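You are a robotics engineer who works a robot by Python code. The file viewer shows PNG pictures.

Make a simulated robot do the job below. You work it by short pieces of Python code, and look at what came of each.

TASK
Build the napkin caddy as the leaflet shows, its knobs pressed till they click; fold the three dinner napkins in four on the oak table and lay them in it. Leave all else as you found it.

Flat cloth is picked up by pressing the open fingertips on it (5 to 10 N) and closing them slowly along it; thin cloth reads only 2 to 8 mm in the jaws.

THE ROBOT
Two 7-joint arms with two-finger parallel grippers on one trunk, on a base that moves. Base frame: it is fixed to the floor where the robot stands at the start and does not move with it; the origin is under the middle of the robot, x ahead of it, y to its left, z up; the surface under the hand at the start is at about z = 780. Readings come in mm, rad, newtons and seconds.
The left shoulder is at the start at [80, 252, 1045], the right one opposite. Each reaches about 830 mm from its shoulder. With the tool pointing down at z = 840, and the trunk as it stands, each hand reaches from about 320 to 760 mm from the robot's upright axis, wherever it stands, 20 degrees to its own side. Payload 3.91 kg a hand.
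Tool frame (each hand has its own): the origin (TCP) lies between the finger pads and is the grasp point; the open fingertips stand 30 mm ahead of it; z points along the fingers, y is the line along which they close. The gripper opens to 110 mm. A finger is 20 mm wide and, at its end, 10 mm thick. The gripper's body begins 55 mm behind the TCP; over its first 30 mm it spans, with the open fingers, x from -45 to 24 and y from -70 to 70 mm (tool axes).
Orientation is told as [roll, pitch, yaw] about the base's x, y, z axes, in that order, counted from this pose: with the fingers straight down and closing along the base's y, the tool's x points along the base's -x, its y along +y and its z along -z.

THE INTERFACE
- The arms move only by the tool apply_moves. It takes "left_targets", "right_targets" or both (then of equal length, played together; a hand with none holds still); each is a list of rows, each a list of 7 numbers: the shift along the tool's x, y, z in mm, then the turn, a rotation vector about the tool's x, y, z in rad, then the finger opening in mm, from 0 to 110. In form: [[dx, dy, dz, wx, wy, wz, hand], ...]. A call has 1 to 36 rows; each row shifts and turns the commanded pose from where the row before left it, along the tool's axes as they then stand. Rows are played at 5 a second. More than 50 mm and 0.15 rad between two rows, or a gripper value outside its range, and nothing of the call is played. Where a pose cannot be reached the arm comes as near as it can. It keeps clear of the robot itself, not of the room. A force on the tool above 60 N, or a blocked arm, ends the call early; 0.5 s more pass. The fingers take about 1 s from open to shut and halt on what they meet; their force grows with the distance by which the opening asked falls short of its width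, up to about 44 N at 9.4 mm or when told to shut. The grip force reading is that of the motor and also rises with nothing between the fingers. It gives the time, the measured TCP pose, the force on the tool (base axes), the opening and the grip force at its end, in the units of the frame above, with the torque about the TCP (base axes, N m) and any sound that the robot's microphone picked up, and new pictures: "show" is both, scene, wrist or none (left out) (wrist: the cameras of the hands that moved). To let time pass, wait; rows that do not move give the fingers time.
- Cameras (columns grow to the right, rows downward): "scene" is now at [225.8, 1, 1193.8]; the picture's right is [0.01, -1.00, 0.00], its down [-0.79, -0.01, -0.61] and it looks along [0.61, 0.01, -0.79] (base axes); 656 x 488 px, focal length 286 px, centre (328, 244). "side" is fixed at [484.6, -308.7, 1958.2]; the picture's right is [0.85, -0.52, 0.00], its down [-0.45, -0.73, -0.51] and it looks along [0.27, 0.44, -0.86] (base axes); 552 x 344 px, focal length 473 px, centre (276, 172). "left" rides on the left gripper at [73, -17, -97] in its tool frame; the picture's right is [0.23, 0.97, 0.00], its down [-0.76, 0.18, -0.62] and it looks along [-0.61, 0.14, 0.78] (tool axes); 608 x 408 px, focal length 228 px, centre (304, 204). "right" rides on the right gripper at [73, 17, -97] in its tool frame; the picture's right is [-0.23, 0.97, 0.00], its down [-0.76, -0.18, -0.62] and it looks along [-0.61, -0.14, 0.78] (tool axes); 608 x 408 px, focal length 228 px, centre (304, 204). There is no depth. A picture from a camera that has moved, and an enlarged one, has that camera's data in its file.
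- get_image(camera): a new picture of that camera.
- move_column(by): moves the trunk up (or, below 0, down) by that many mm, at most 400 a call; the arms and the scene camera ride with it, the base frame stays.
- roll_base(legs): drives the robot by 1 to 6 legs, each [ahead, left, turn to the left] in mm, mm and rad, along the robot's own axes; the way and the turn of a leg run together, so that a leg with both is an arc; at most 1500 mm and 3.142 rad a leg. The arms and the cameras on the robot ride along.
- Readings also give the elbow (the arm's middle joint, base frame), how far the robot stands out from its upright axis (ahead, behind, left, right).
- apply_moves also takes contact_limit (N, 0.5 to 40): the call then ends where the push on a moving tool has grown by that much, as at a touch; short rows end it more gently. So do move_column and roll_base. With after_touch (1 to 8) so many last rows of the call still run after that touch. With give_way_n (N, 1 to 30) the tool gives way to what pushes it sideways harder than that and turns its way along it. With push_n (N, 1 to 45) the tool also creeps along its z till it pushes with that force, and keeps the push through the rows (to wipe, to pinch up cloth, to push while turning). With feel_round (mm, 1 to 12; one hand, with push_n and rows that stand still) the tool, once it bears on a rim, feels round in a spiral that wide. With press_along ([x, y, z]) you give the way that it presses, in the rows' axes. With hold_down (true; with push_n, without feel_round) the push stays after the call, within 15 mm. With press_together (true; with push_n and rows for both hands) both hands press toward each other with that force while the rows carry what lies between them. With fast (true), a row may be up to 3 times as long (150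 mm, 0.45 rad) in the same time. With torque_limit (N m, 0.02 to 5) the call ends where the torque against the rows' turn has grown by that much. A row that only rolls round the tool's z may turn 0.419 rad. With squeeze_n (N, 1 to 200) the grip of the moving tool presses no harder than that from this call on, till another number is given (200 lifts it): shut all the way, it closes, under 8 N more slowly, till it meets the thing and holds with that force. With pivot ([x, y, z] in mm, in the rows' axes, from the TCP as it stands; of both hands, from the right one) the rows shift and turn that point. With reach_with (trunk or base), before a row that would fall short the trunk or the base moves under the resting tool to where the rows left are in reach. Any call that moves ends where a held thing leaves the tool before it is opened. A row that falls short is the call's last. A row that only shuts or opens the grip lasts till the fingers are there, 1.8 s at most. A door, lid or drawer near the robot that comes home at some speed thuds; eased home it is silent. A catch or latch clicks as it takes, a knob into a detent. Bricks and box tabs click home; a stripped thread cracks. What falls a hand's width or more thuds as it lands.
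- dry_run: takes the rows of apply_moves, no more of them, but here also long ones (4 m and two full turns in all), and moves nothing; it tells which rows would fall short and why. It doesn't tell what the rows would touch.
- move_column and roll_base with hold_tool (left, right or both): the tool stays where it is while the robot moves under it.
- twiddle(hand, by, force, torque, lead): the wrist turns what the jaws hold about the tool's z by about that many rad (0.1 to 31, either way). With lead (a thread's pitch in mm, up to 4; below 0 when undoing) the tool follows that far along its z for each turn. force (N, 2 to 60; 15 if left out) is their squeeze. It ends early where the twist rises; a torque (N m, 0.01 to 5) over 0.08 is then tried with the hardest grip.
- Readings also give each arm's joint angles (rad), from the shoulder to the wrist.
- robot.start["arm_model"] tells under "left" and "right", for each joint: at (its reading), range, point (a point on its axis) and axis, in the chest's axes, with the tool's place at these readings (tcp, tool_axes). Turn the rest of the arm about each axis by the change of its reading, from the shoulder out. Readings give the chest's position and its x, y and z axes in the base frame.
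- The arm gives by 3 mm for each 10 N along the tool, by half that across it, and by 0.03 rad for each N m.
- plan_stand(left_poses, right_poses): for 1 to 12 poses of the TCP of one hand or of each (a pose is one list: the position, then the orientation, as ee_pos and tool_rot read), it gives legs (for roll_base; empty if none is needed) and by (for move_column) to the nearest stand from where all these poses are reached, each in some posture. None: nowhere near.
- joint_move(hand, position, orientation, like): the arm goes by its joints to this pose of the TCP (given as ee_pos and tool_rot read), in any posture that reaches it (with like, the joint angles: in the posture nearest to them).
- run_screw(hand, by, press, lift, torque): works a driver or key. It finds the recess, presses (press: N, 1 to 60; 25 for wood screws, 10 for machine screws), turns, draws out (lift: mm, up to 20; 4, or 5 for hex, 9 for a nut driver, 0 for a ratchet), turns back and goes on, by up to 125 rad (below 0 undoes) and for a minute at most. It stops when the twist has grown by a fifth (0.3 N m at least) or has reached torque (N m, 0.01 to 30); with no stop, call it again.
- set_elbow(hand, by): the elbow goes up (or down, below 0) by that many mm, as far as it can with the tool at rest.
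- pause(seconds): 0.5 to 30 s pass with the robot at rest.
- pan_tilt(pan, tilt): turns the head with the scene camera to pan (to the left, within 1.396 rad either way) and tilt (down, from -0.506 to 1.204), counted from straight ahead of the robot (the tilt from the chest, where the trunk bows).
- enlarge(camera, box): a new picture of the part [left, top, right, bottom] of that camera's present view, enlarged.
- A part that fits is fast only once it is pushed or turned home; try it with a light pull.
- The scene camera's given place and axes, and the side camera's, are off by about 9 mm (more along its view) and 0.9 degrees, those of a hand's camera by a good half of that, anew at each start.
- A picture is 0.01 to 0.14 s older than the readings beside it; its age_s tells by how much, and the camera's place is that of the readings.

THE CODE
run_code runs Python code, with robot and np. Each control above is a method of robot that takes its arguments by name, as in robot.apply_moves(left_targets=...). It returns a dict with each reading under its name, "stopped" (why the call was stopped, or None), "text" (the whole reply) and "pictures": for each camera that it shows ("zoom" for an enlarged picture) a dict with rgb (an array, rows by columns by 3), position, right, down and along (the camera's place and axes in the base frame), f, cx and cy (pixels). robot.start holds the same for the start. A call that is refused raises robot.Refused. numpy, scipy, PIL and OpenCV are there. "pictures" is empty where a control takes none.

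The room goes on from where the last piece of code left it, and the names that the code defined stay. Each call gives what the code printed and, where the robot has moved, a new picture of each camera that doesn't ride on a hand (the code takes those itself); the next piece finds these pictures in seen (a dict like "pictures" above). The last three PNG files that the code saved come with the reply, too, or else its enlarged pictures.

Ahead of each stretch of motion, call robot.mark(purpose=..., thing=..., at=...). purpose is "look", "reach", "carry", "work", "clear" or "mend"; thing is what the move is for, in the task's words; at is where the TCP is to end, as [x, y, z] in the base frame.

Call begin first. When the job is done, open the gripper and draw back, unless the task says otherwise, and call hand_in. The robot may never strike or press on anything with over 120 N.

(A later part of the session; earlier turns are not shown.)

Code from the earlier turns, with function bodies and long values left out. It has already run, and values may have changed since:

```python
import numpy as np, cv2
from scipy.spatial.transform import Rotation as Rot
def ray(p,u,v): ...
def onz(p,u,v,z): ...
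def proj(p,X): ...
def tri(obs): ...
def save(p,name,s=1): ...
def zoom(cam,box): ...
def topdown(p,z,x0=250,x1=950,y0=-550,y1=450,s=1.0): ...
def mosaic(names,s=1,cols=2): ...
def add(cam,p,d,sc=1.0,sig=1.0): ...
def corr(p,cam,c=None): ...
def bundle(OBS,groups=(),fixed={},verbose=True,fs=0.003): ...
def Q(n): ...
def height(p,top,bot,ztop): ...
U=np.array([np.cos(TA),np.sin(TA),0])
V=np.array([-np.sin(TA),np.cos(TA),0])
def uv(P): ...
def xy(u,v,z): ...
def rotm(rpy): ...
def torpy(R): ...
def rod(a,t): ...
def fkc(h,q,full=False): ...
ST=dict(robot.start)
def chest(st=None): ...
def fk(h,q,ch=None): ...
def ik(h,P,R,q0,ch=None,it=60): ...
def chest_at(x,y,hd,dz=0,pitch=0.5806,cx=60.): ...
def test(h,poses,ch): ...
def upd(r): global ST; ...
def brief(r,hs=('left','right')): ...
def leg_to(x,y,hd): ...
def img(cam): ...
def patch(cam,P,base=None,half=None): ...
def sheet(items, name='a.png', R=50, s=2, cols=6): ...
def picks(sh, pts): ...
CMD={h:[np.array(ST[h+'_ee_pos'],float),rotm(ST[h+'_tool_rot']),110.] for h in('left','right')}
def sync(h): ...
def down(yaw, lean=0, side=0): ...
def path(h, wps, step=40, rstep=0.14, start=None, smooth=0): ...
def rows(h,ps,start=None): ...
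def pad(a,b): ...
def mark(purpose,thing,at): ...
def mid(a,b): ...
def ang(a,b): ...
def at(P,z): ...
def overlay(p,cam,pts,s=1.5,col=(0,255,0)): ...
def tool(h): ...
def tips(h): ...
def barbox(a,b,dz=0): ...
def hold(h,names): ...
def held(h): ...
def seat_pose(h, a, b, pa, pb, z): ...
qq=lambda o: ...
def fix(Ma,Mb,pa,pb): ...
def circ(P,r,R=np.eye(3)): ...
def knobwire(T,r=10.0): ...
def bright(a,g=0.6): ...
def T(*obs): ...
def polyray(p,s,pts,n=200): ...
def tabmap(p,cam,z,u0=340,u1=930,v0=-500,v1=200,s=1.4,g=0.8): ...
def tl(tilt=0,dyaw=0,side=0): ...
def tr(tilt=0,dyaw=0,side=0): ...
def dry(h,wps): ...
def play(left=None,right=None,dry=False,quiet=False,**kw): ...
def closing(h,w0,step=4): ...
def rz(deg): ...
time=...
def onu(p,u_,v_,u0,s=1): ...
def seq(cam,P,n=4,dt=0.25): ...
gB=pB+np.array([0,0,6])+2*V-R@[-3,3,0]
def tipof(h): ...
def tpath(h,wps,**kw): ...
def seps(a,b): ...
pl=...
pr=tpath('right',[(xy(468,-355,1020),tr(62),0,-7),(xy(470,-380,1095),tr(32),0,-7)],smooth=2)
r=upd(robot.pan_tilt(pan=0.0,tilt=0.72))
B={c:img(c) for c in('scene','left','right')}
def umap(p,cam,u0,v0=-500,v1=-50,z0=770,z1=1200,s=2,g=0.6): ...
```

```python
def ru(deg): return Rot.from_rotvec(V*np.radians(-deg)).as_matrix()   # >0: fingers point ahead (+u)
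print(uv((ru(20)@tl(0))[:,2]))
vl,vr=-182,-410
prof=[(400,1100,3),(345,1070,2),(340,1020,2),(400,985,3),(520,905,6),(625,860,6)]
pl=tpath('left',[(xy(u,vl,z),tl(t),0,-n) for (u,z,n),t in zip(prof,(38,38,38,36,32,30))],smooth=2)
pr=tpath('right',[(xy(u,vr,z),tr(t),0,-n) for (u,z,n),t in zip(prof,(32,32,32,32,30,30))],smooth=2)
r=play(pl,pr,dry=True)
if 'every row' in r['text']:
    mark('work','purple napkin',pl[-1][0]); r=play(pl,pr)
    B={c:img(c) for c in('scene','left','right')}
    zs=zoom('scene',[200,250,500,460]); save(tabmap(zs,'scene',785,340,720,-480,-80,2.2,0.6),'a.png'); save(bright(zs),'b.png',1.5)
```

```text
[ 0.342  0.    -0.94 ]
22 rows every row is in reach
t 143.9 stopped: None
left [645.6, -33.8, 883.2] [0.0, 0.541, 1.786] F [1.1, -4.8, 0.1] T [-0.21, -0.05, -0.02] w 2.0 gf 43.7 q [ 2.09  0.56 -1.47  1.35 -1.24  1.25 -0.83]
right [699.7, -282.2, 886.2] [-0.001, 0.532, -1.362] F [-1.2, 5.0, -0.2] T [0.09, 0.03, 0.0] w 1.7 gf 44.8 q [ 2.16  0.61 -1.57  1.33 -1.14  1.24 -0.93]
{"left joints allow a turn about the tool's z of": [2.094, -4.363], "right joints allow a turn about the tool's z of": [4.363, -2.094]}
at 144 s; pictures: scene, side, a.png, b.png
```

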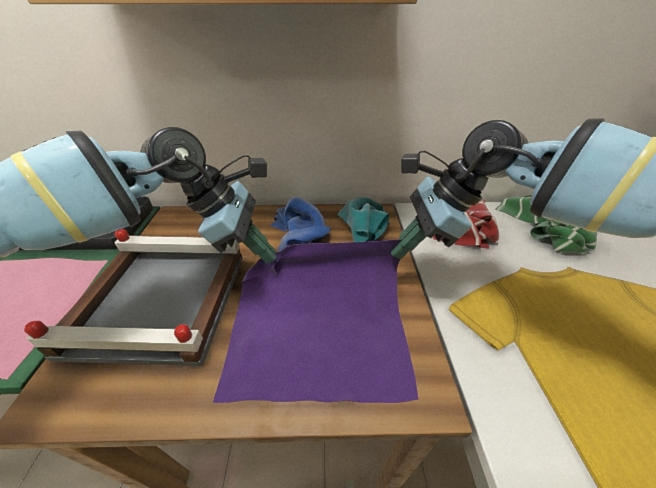

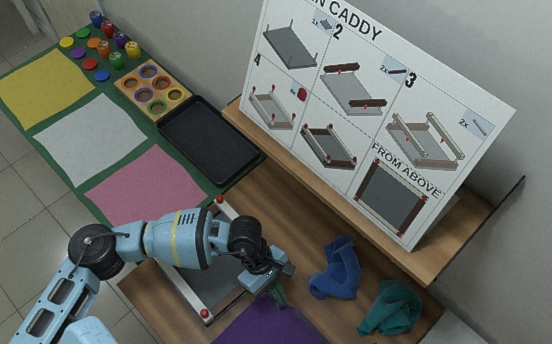

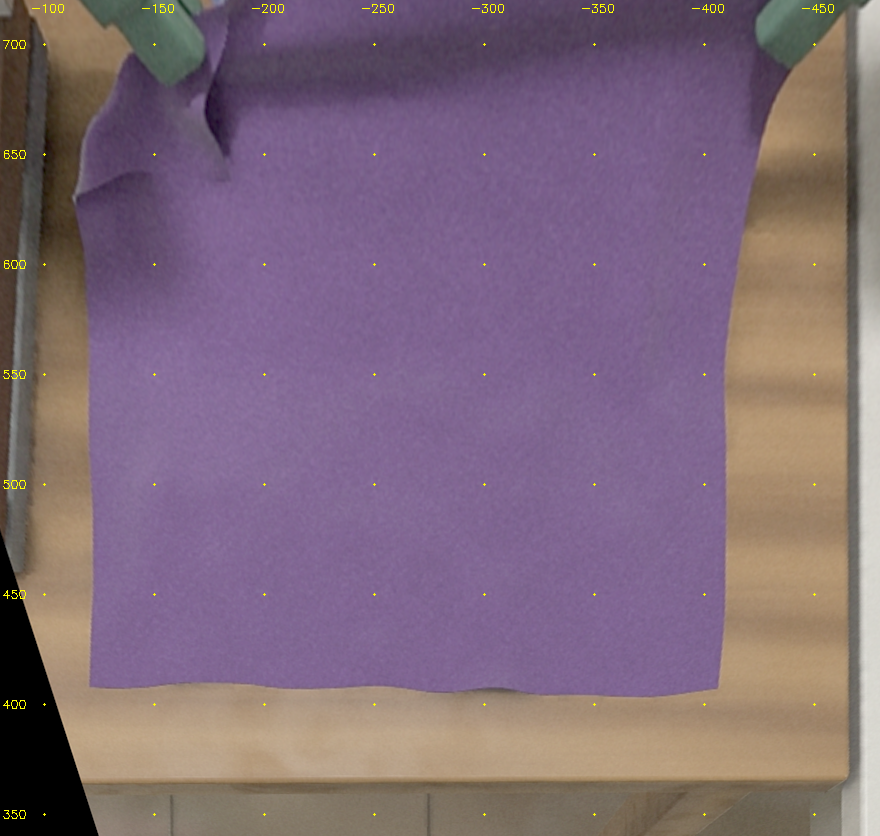

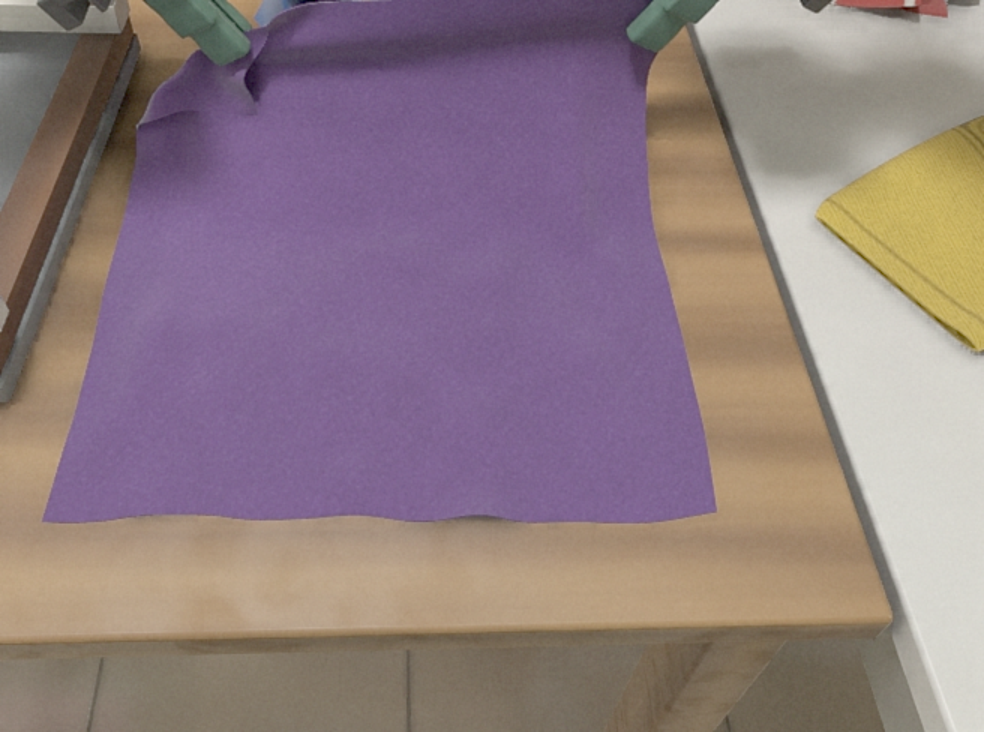

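```python
pl=tpath('left',[(xy(560,-176,888),tl(24),0,-4),(xy(490,-170,872),ru(-14)@tl(15),0,-4),(xy(444,-167,836),ru(-25)@tl(10),0,-4)],smooth=2)
pr=tpath('right',[(xy(560,-398,888),tr(28),0,-4),(xy(490,-391,868),ru(10)@tr(26),0,-4),(xy(442,-388,826),ru(20)@tr(25),0,-4)],smooth=2)
r=play(pl,pr,dry=True)
if 'every row' in r['text']:
    mark('work','purple napkin',pl[-1][0]); r=play(pl,pr)
    B={c:img(c) for c in('scene','left','right')}
    zs=zoom('scene',[190,270,470,450]); save(bright(zs),'a.png',1.8); save(bright(B['left']),'b.png',1.5); save(bright(B['right']),'c.png',1.5)
```

```text
12 rows every row is in reach
t 146.7 stopped: None
left [479.9, -61.9, 859.2] [0.442, 0.168, 1.866] F [0.8, -2.7, 0.1] T [-0.13, -0.06, 0.06] w 2.0 gf 45.3 q [ 2.16  0.61 -1.64  1.74 -1.1   1.52 -0.41]
right [507.6, -299.8, 852.1] [0.381, 0.41, -1.199] F [-0.9, 3.3, 0.0] T [0.04, 0.06, 0.0] w 1.7 gf 44.1 q [ 2.2   0.93 -1.74  2.37 -1.95  0.98 -0.1 ]
{"left joints allow a turn about the tool's z of": [2.618, -3.84], "right joints allow a turn about the tool's z of": [3.142, -3.316]}
at 147 s; pictures: scene, side, a.png, b.png, c.png
```

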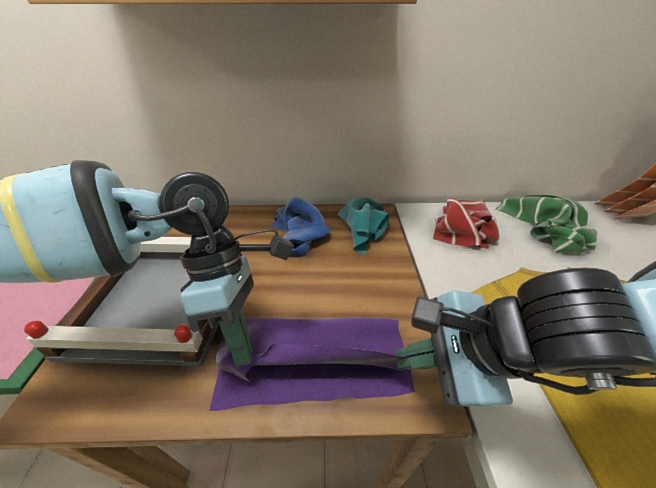

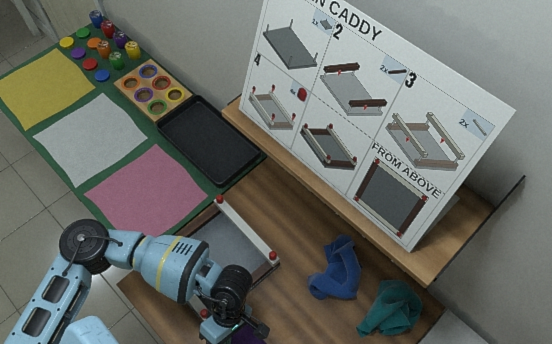

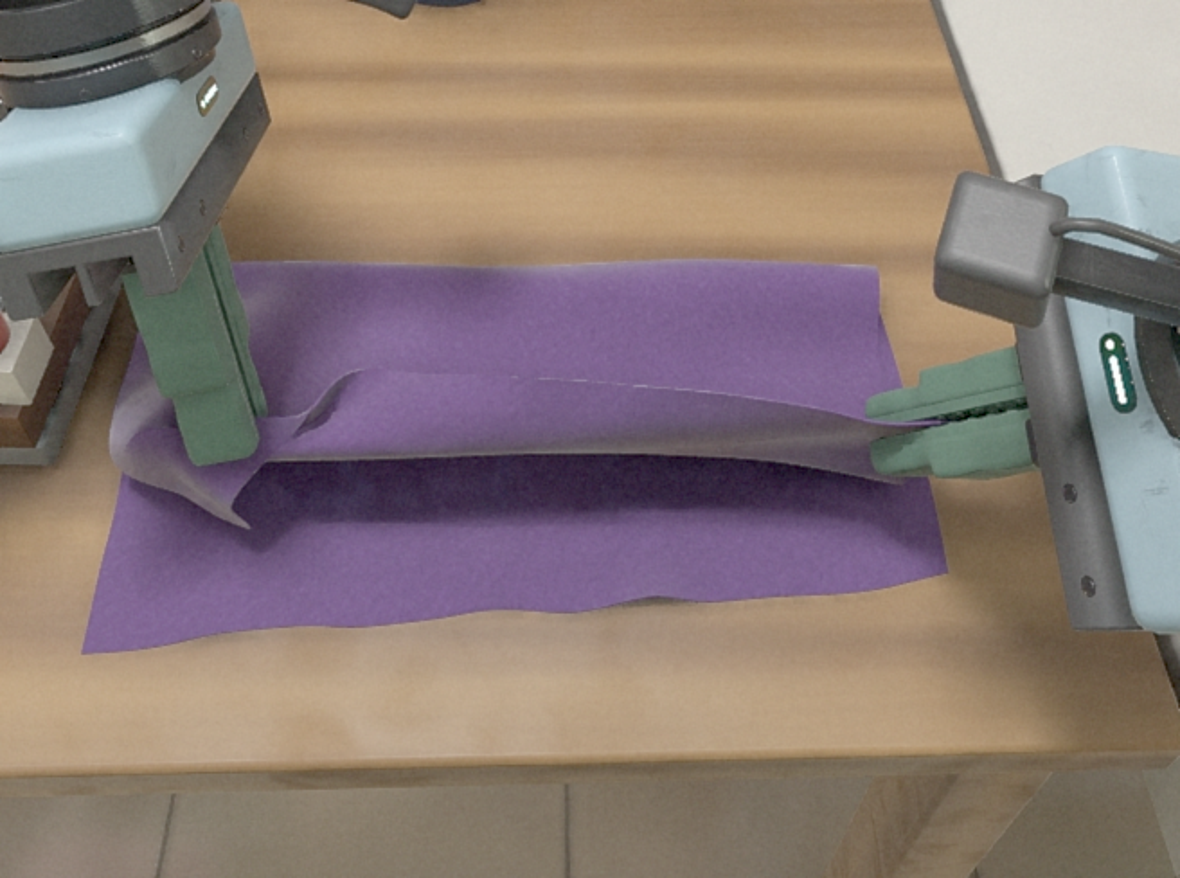

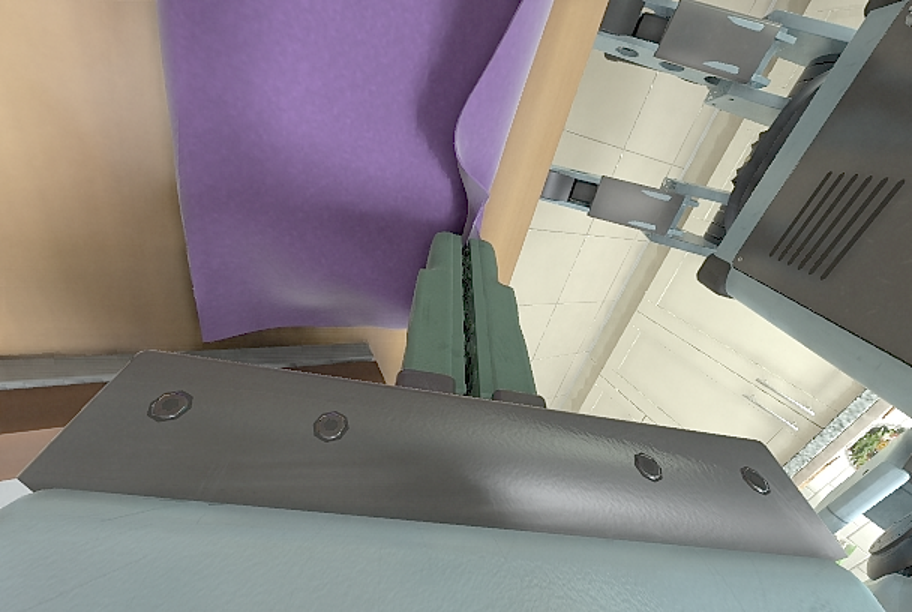

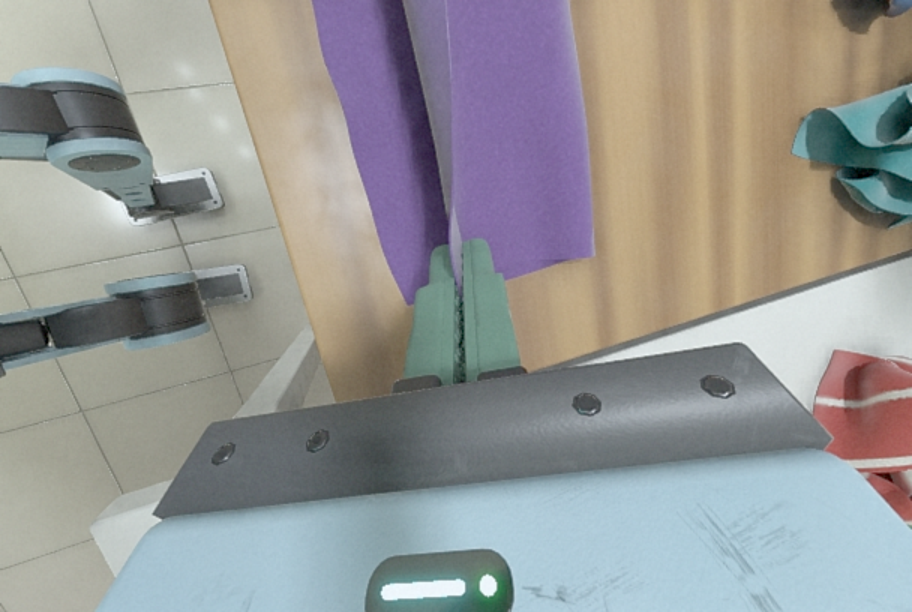

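```python
q=corr(zs,'scene')
for n,px,z in(('D',(82,654),785),('C',(948,573),785),('creaseR',(879,267),790),('creaseL',(235,262),790),('mid',(520,267),790),('flap',(249,528),792)):
    print(n,uv(onz(q,px[0]/1.8,px[1]/1.8,z)).round())
print(uv(onz(corr(B['left'],'left'),202/1.5,341/1.5,790)).round(),uv(onz(corr(B['right'],'right'),594/1.5,257/1.5,790)).round())
print(uv(tipof('left')),uv(tipof('right')))
save(tabmap(zs,'scene',785,360,600,-450,-80,2.6,0.6),'a.png')
```

```text
D [ 397. -119.  785.]
C [ 418. -403.  785.]
creaseR [ 536. -403.  790.]
creaseL [ 542. -140.  790.]
mid [ 538. -257.  790.]
flap [ 433. -167.  792.]
[ 537. -104.  790.] [ 538. -411.  790.]
[ 444. -167.  836.] [ 442. -388.  826.]
at 147 s; pictures: a.png
```

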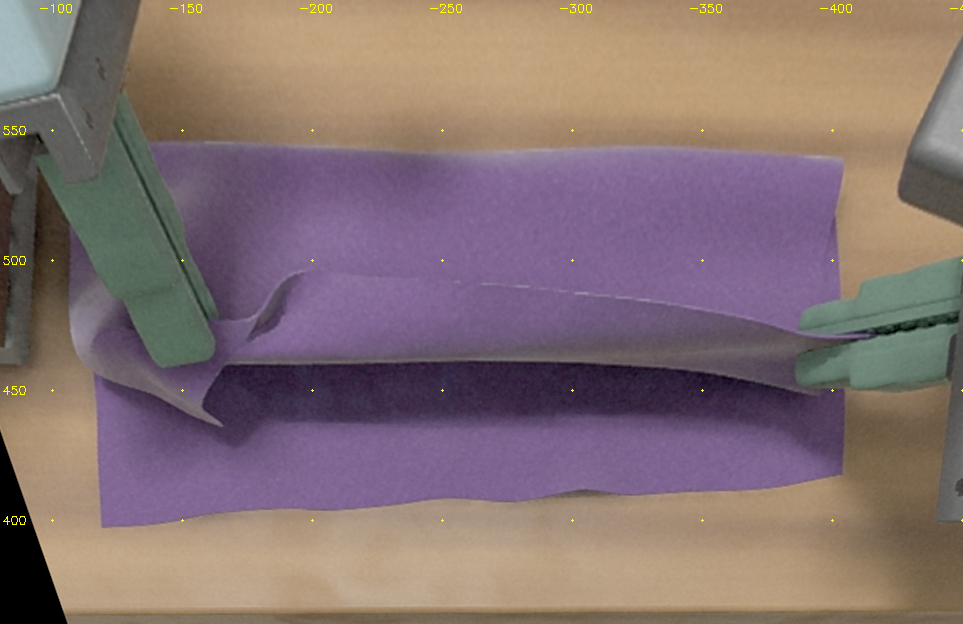

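```python
pl=tpath('left',[(xy(480,-178,900),ru(-12)@tl(25),0,-3),(xy(480,-195,960),tl(55),0,-5),(xy(480,-215,965),tl(85),0,-6)],smooth=2)
pr=tpath('right',[(xy(480,-385,905),ru(10)@tr(25),0,-3),(xy(480,-355,1065),tr(20),0,-5),(xy(480,-320,1150),tr(12),0,-6)],smooth=2)
print(seps(pl,pr))
r=play(pl,pr,dry=True)
if 'every row' in r['text']:
    mark('mend','purple napkin',pl[-1][0]); r=play(pl,pr)
    r=play(tpath('left',[(None,None,44,-3),(xy(480,-140,955),tl(92),44,-3)])); time.sleep(1.5)
    B={c:img(c) for c in('scene','left','right')}
    save(bright(B['left']),'b.png',1.5); save(bright(B['right']),'c.png',1.5)
```

```text
[216. 211. 206. 199. 194. 190. 189. 190. 191. 193. 196. 201. 206. 213.]
14 rows every row is in reach
t 150.1 stopped: None
left [508.9, -78.6, 966.8] [-0.012, 1.501, 1.775] F [0.7, -3.1, 7.7] T [-0.25, -0.01, -0.04] w 1.7 gf 44.0 q [ 1.55  0.96 -1.03  2.   -0.62  0.68 -1.22]
right [538.1, -216.4, 1176.1] [0.0, 0.208, -1.358] F [-0.6, 3.2, -7.6] T [-0.09, -0.1, -0.03] w 1.7 gf 44.2 q [ 2.76  0.33 -1.47  1.37 -0.95  1.76 -0.38]
{"left joints allow a turn about the tool's z of": [2.269, -5.411], "right joints allow a turn about the tool's z of": [3.491, -2.618]}
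t 152.7 stopped: None
left [492.0, -4.9, 949.8] [-3.051, 1.532, -1.267] F [0.4, -0.2, 0.0] T [-0.02, 0.01, -0.04] w 44.2 gf 0.0 q [ 1.3   1.07 -0.82  1.92 -0.39  0.88 -1.48]
{"left joints allow a turn about the tool's z of": [2.094, -5.411]}
at 155 s; pictures: scene, side, b.png, c.png
```

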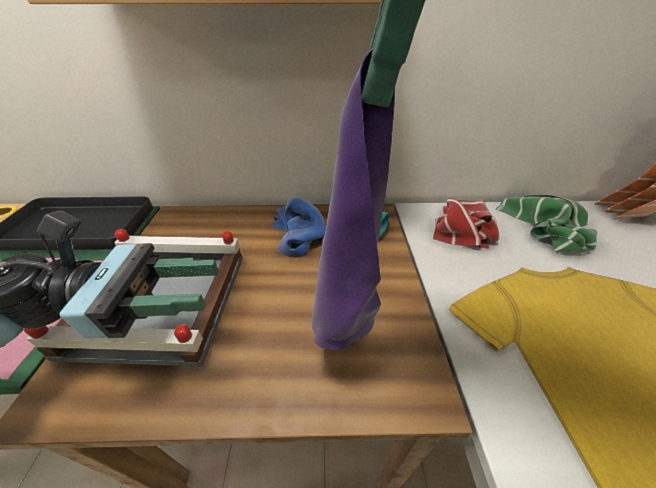

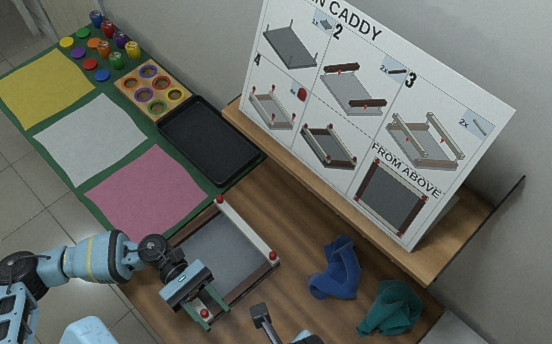

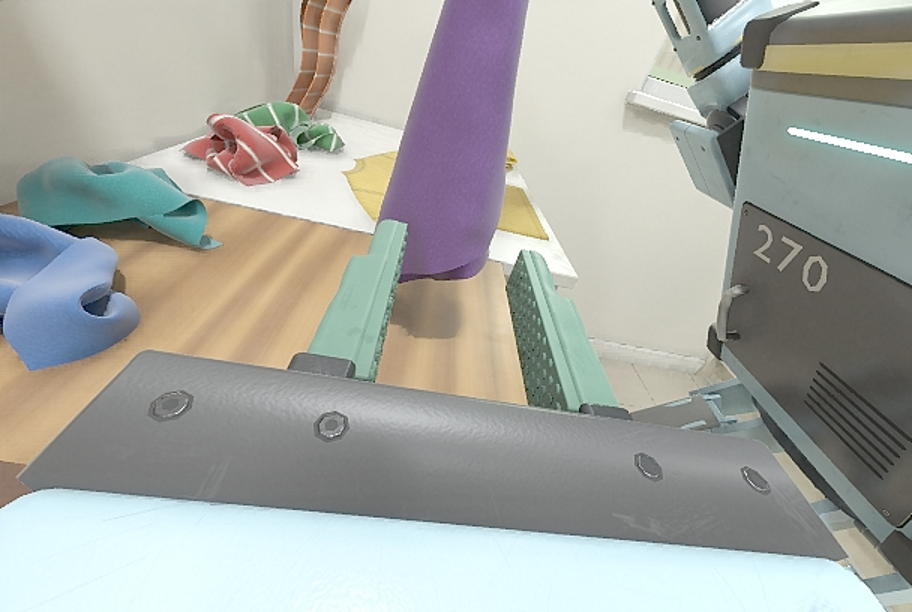

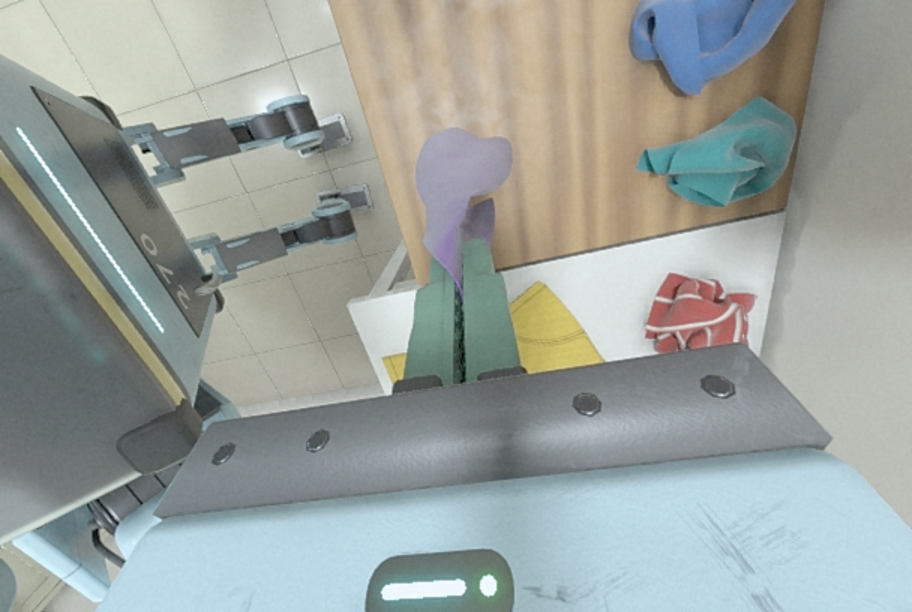

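```python
z3=zoom('scene',[270,200,440,370]); save(bright(z3,0.5),'a.png',1.8); z4=zoom('scene',[270,40,440,210]); save(bright(z4,0.5),'b.png',1.5); z1=zoom('right',[250,70,380,210]); save(bright(z1,0.8),'c.png',1.5)
```

```text
at 156 s; pictures: a.png, b.png, c.png
```

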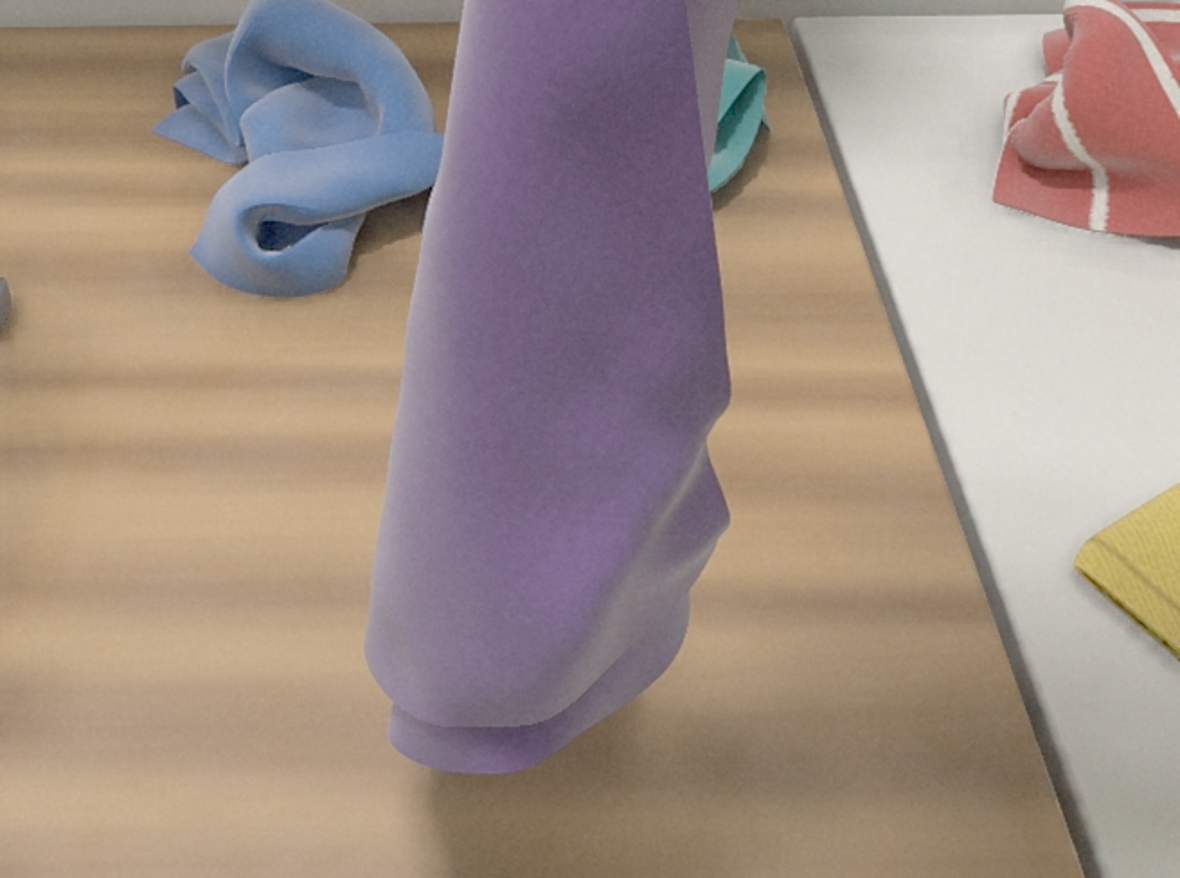

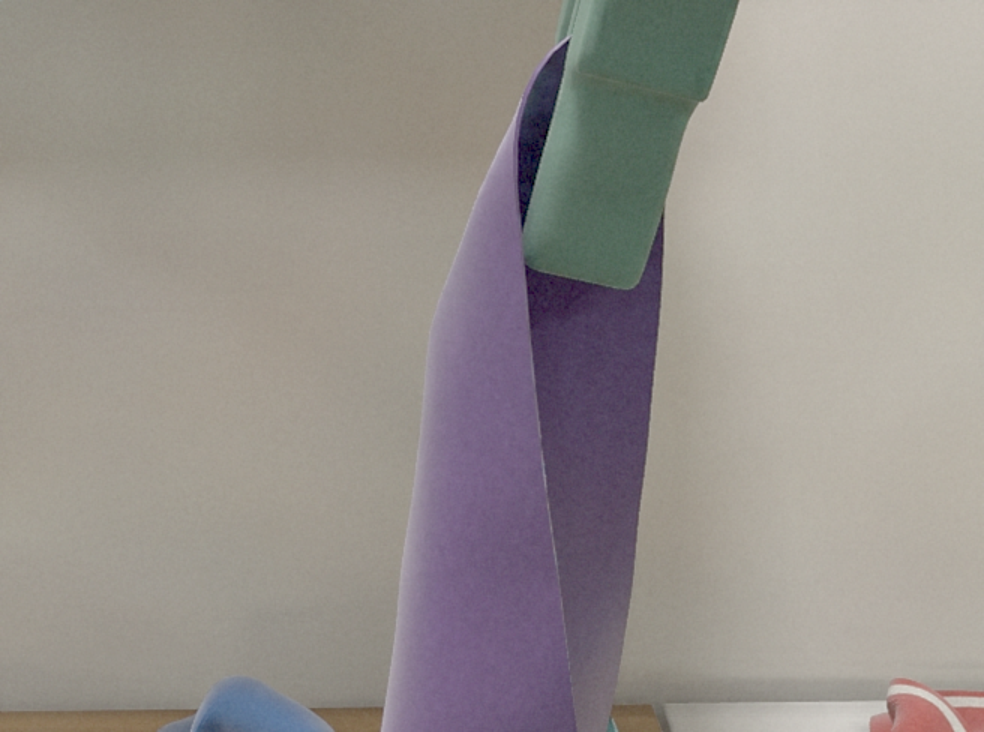

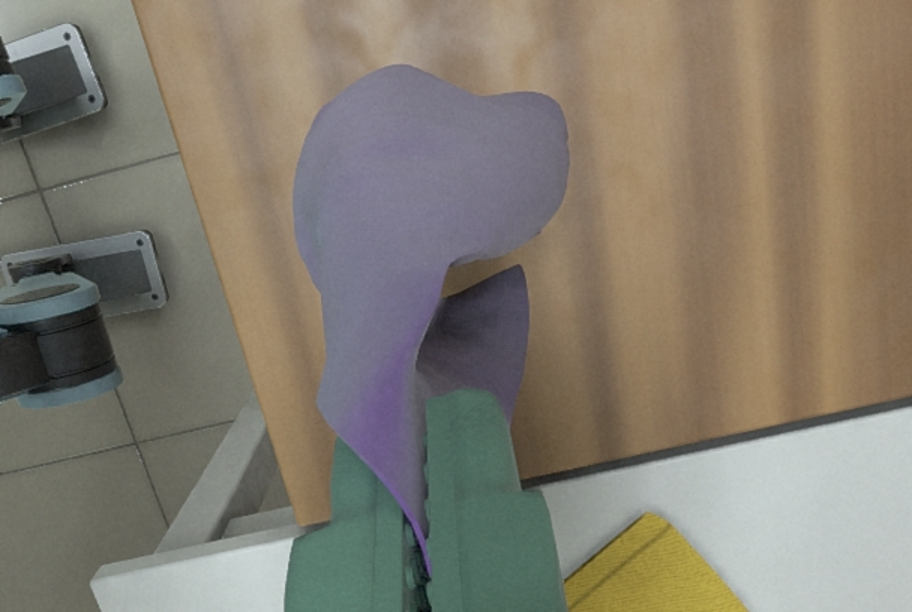

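```python
Rr0=CMD['right'][1]
pr=tpath('right',[(xy(490,-305,1160),rz(-82)@Rr0,0),(xy(480,-290,1165),rz(-165)@Rr0,0)],rstep=0.148)
r=play(right=pr,dry=True)
if 'every row' in r['text']:
    mark('mend','purple napkin',pr[-1][0]); r=play(right=pr); time.sleep(1.5)
    B={c:img(c) for c in('scene','left','right')}
    z3=zoom('scene',[230,200,420,370]); save(bright(z3,0.5),'a.png',1.5); z2=zoom('left',[210,40,410,220]); save(bright(z2,0.8),'b.png',1.5); z1=zoom('right',[250,70,380,210]); save(bright(z1,0.8),'c.png',1.5)
```

```text
20 rows every row is in reach
t 160.3 stopped: None
right [527.4, -177.1, 1194.0] [0.0, 0.213, 2.042] F [-0.1, 0.0, 0.1] T [0.0, 0.01, 0.03] w 1.7 gf 43.8 q [ 2.94 -0.01 -1.71  1.06 -0.95  1.99  2.37]
{"right joints allow a turn about the tool's z of": [0.0, -5.236]}
at 163 s; pictures: scene, side, a.png, b.png, c.png
```

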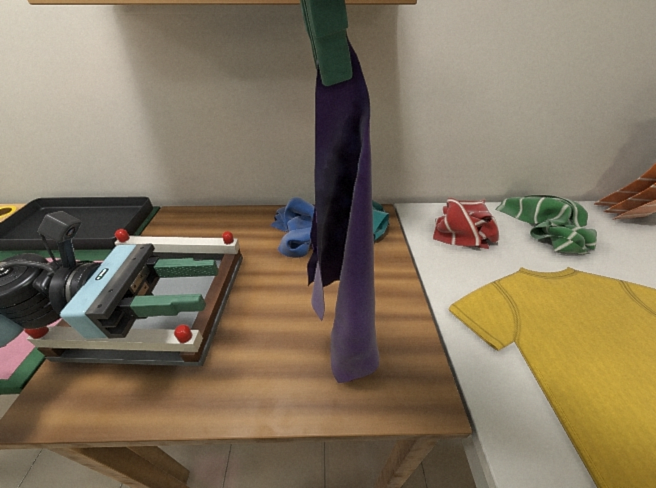

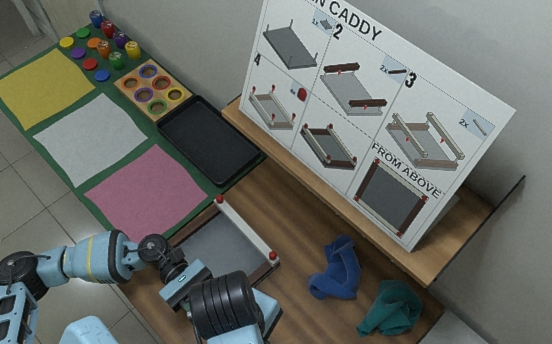

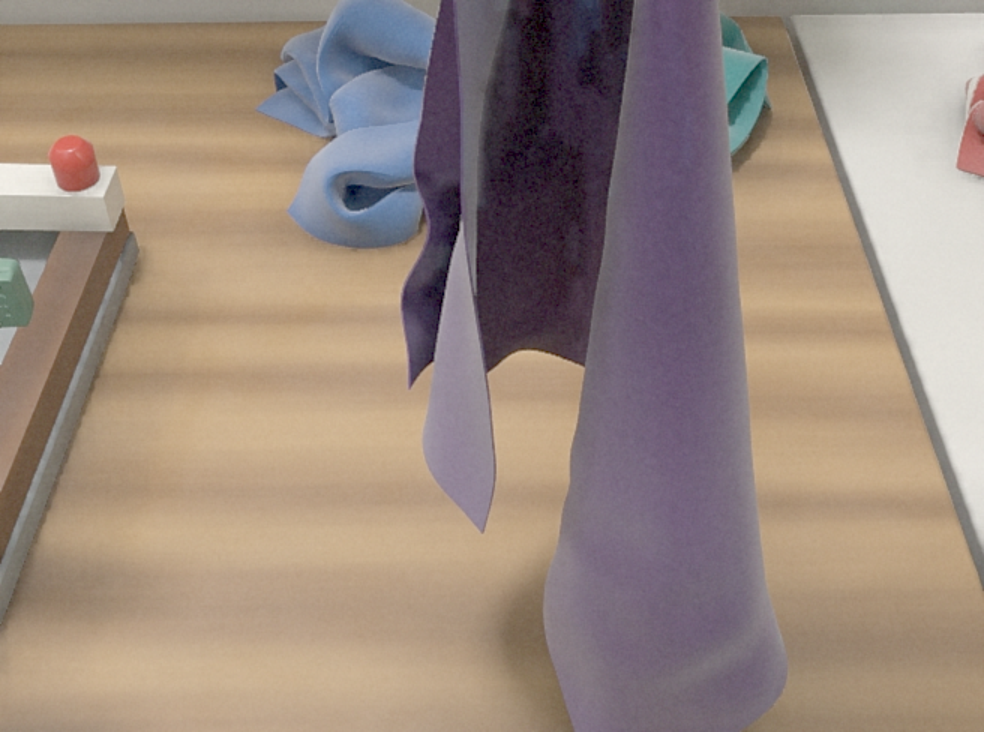

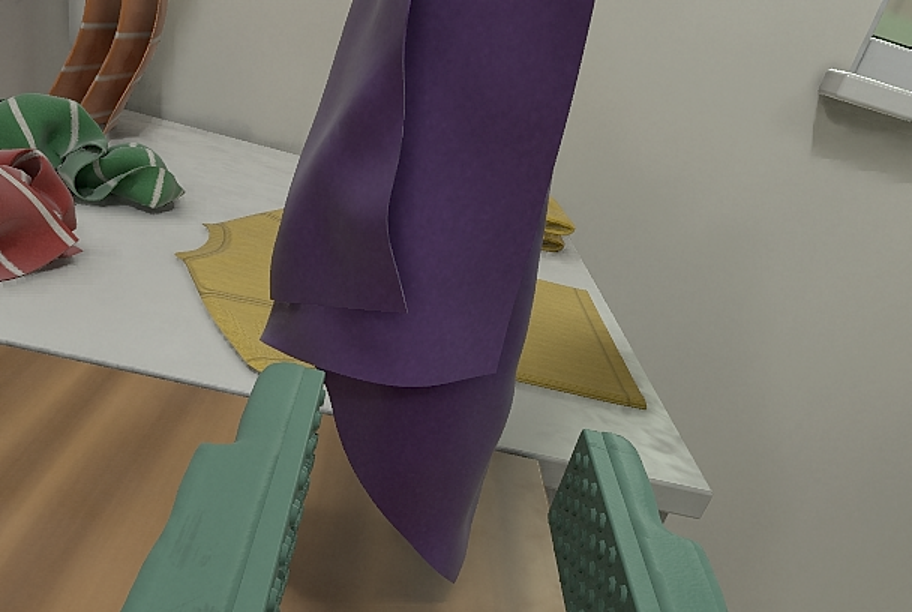

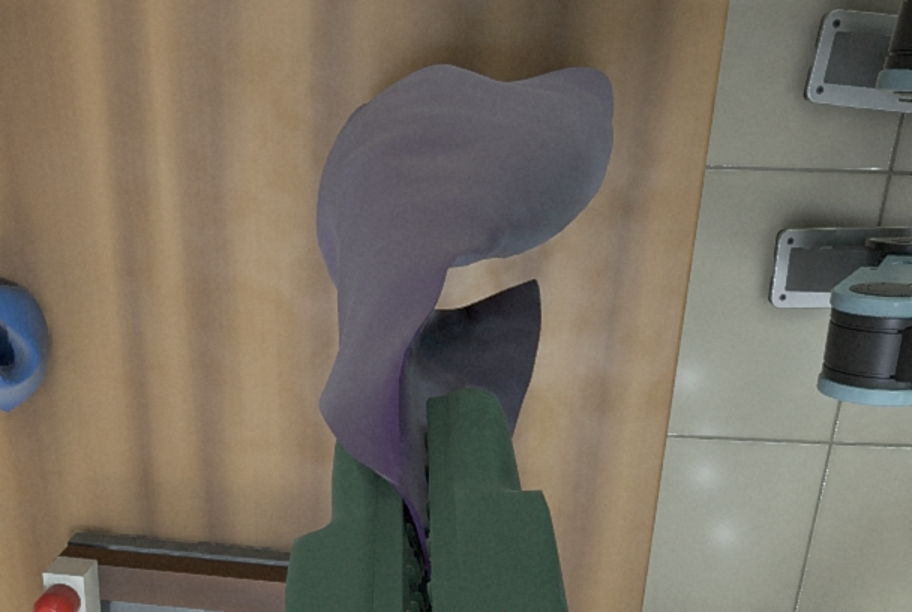

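```python
c1,c2,c3=corr(z1,'right'),corr(z2,'left'),corr(z3,'scene')
pA=T((c3,1.5,410,388),(c2,1.5,407,312)); pC=T((c3,1.5,483,533),(c2,1.5,496,374))
P,R=tool('right'); Gp=P+R@[0,0,30]; print(uv(Gp),np.linalg.norm(pA-Gp),np.linalg.norm(pC-Gp))
def curve3(pa,sa,A,pb,sb,Bp):
    # each point of A is matched to the nearest-meeting ray along polyline Bp
    Bq=polyray(pb,sb,Bp,300); out=[]
    for a in A:
        best=min(((tri([(pa,a[0]/sa,a[1]/sa),(pb,*b)])) for b in Bq),key=lambda t:t[1][0]); out.append(best[0]); print(a,uv(best[0]).round(),round(best[1][0],1))
    return out
print('A up edge'); curve3(c2,1.5,[(388,215),(403,130),(408,20)],c3,1.5,[(410,388),(403,300),(415,260),(430,215),(415,170),(425,80),(435,0)])
print('A low edge'); curve3(c2,1.5,[(360,308),(310,303),(272,298)],c3,1.5,[(410,388),(435,362),(487,372),(525,350),(585,365)])
print('C low edge'); curve3(c2,1.5,[(450,384),(400,386),(330,370),(261,340)],c3,1.5,[(483,533),(450,497),(425,460),(424,430),(440,320),(462,225)])
save(bright(zoom('left',[255,70,345,165]),0.5),'a.png',1.5); save(bright(zoom('scene',[285,230,355,325]),0.45),'b.png',1.5)
```

```text
[ 483.8 -254.1  934. ] [2.1 2.1]
[ 447.6 -275.   913.2] [1.4 1.4]
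[ 479.937 -290.266 1164.678] 233.51146394853632 253.95516549820962
A up edge
(388, 215) [ 497. -254.  962.] 0.1
(403, 130) [ 497. -260.  983.] 0.1
(408, 20) [ 501. -259. 1008.] 0.0
A low edge
(360, 308) [ 500. -282.  924.] 0.0
(310, 303) [ 515. -289.  917.] 3.3
(272, 298) [ 525. -289.  912.] 7.7
C low edge
(450, 384) [ 466. -261.  913.] 0.0
(400, 386) [ 482. -257.  910.] 0.0
(330, 370) [ 506. -258.  910.] 0.0
(261, 340) [ 529. -261.  913.] 0.0
at 164 s; pictures: a.png, b.png
```

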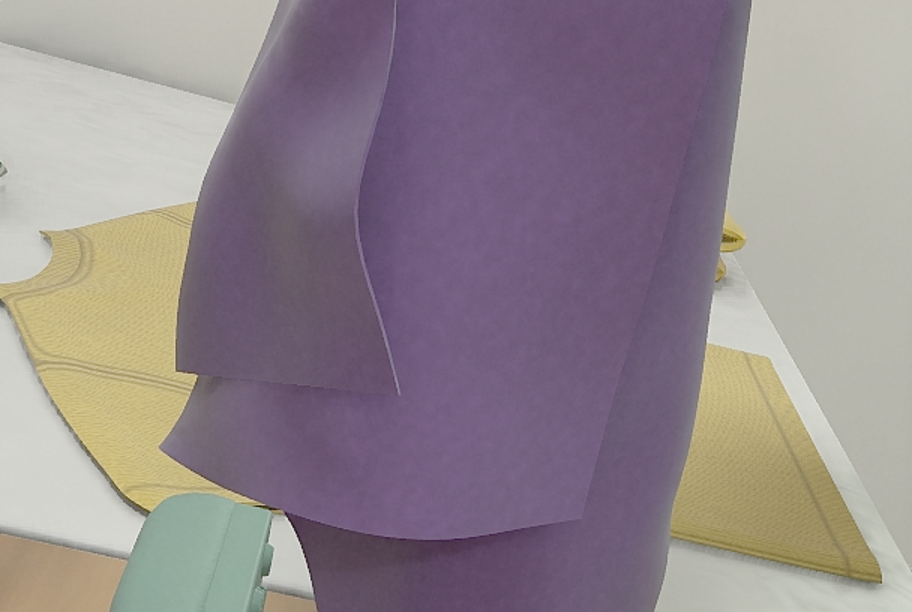

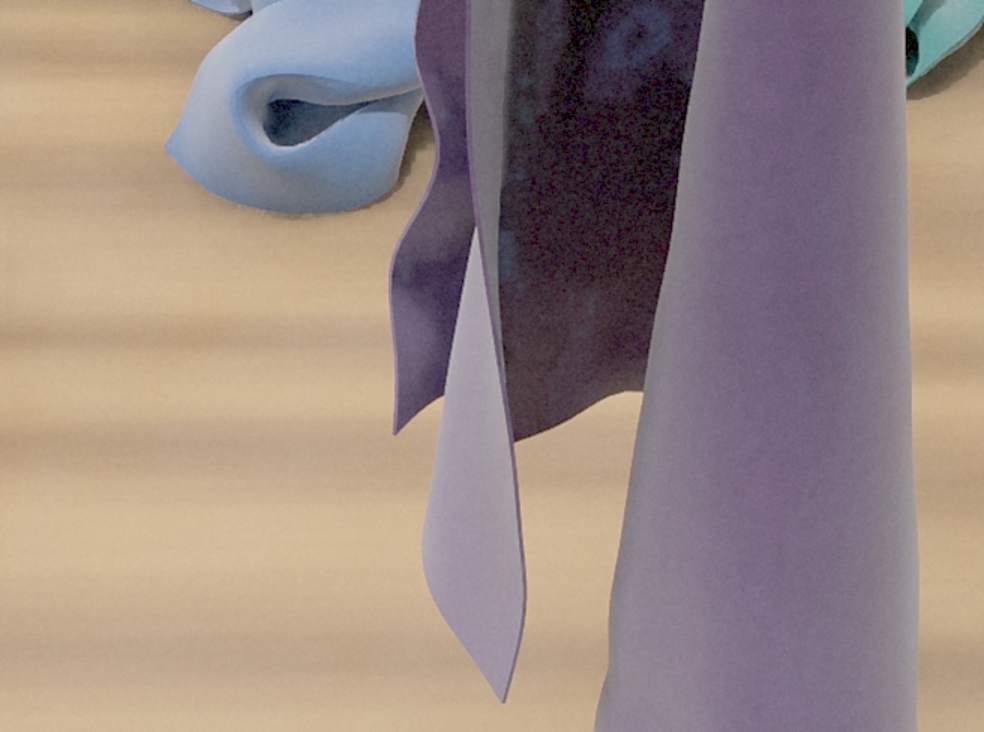

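```python
def trw(tilt,yaw): return rz(yaw)@tr(tilt)
pr=tpath('right',[(xy(480,-300,1170),trw(-25,-165),0,-6)])
r=play(right=pr,dry=True)
def look3(sb=[230,190,430,400],lb=[190,20,430,230],rb=[230,60,400,220]):
    global z1,z2,z3,c1,c2,c3
    z3=zoom('scene',sb); save(bright(z3,0.5),'a.png',1.5); z2=zoom('left',lb); save(bright(z2,0.6),'b.png',1.5); z1=zoom('right',rb); save(bright(z1,0.7),'c.png',1.5)
    c1,c2,c3=corr(z1,'right'),corr(z2,'left'),corr(z3,'scene')
if 'every row' in r['text']:
    mark('mend','purple napkin',pr[-1][0]); r=play(right=pr); time.sleep(1.5); look3()
```

```text
6 rows every row is in reach
t 165.3 stopped: None
right [538.7, -202.6, 1197.2] [-0.001, -0.44, 2.045] F [0.0, 0.1, -0.1] T [-0.02, 0.02, 0.06] w 1.7 gf 43.6 q [ 2.77  0.35 -1.51  1.28 -0.75  1.65  2.43]
{"right joints allow a turn about the tool's z of": [0.698, -5.585]}
at 168 s; pictures: scene, side, a.png, b.png, c.png
```

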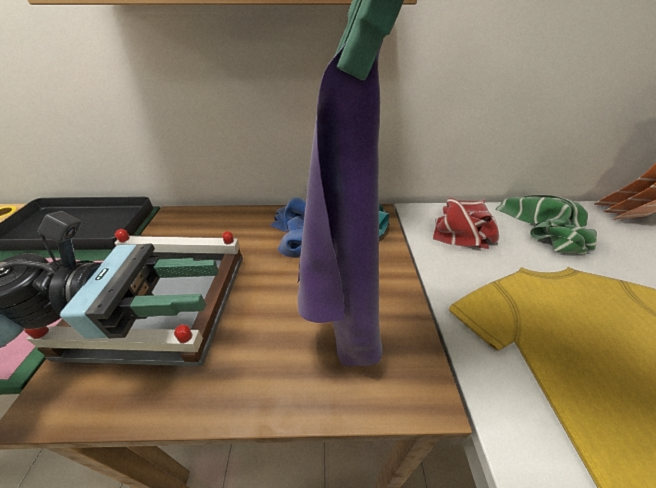

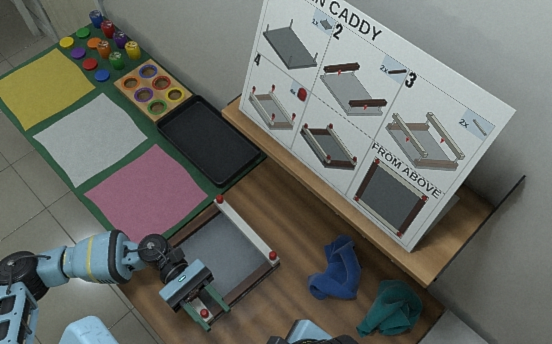

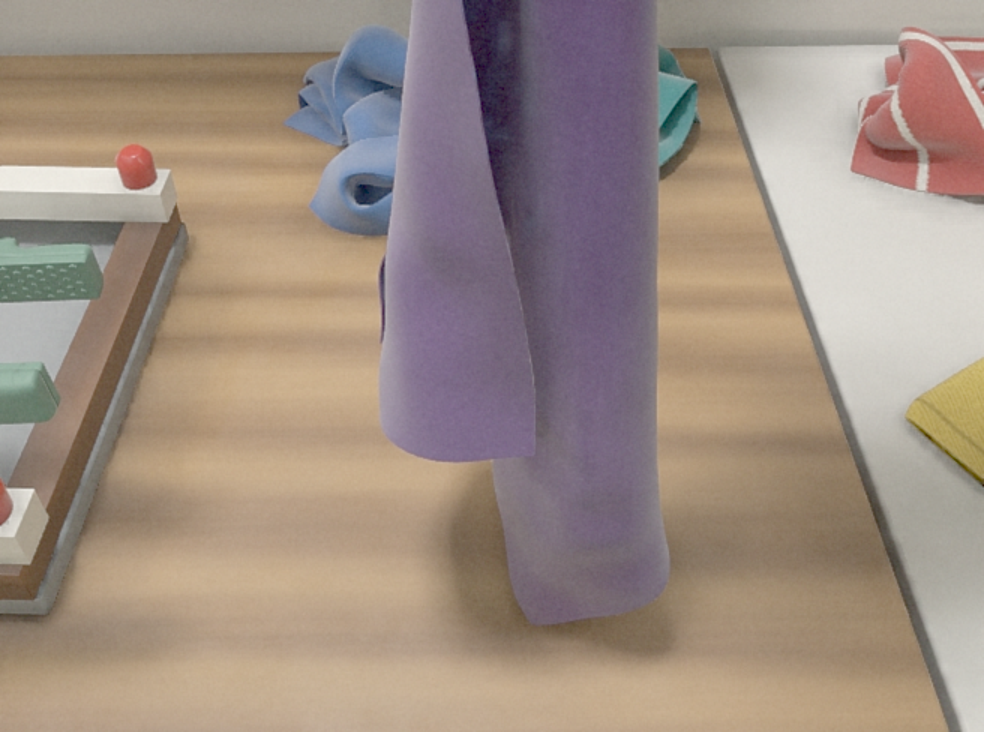

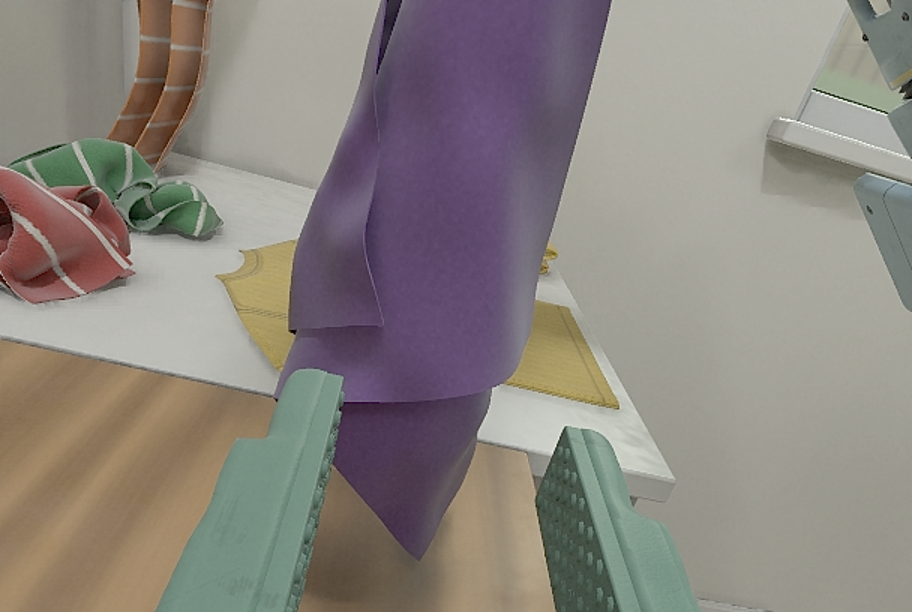

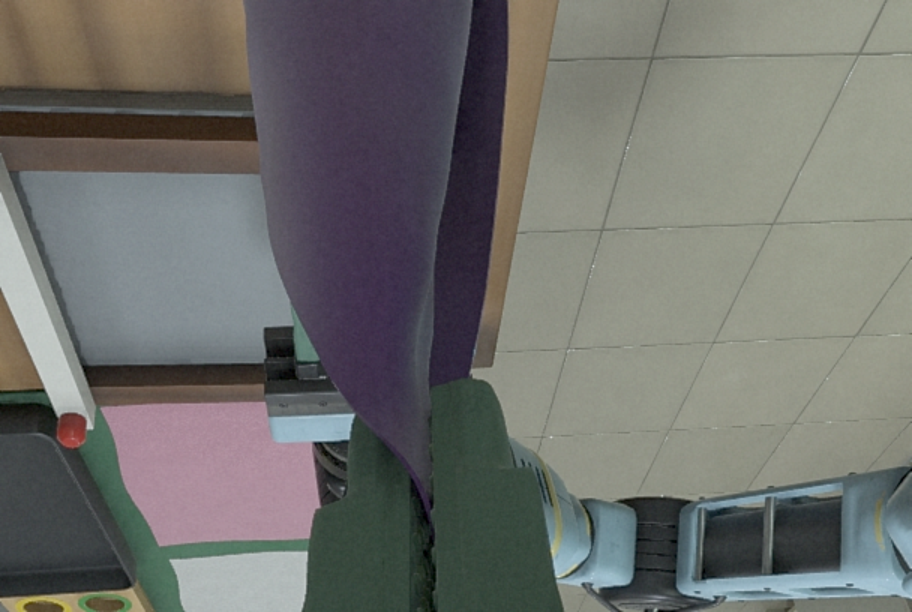

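```python
pA=T((c3,1.5,383,341),(c2,1.5,383,325))
Gp=tipof('right'); G2=xy(505,-290,1170)
pA2=G2+rz(-35)@(pA-Gp); print(uv(pA2))
th=45; Rl=rz(th)@tl(92); fz=Rl[:,2]; print(uv(fz))
pr=tpath('right',[(G2,trw(-25,-200),0,-7)])
pl=tpath('left',[(pA2-55*fz+[0,0,5],Rl,36,-7)])
r=play(pl,pr,dry=True)
if 'every row' in r['text']:
    mark('mend','purple napkin',pl[-1][0]); r=play(pl,pr); time.sleep(1.5); look3(rb=[150,0,450,200])
```

```text
[ 492.6 -245.1  932.7] [5.1 5.1]
[ 546.798 -252.223  932.715]
[ 0.707 -0.707  0.035]
7 rows every row is in reach
t 170.3 stopped: None
left [515.6, -83.9, 930.3] [3.056, 1.533, -0.653] F [0.1, 0.1, 0.1] T [0.0, 0.03, -0.02] w 36.4 gf 0.0 q [ 1.48  0.99 -1.3   2.39 -0.47 -0.56 -1.59]
right [554.3, -189.8, 1197.4] [-0.003, -0.437, 1.433] F [-0.3, -0.3, 0.1] T [0.03, -0.02, 0.04] w 1.7 gf 43.9 q [ 2.9   0.37 -1.65  1.4  -0.85  1.44  3.02]
{"left joints allow a turn about the tool's z of": [2.269, -5.585], "right joints allow a turn about the tool's z of": [0.0, -6.109]}
at 172 s; pictures: scene, side, a.png, b.png, c.png
```

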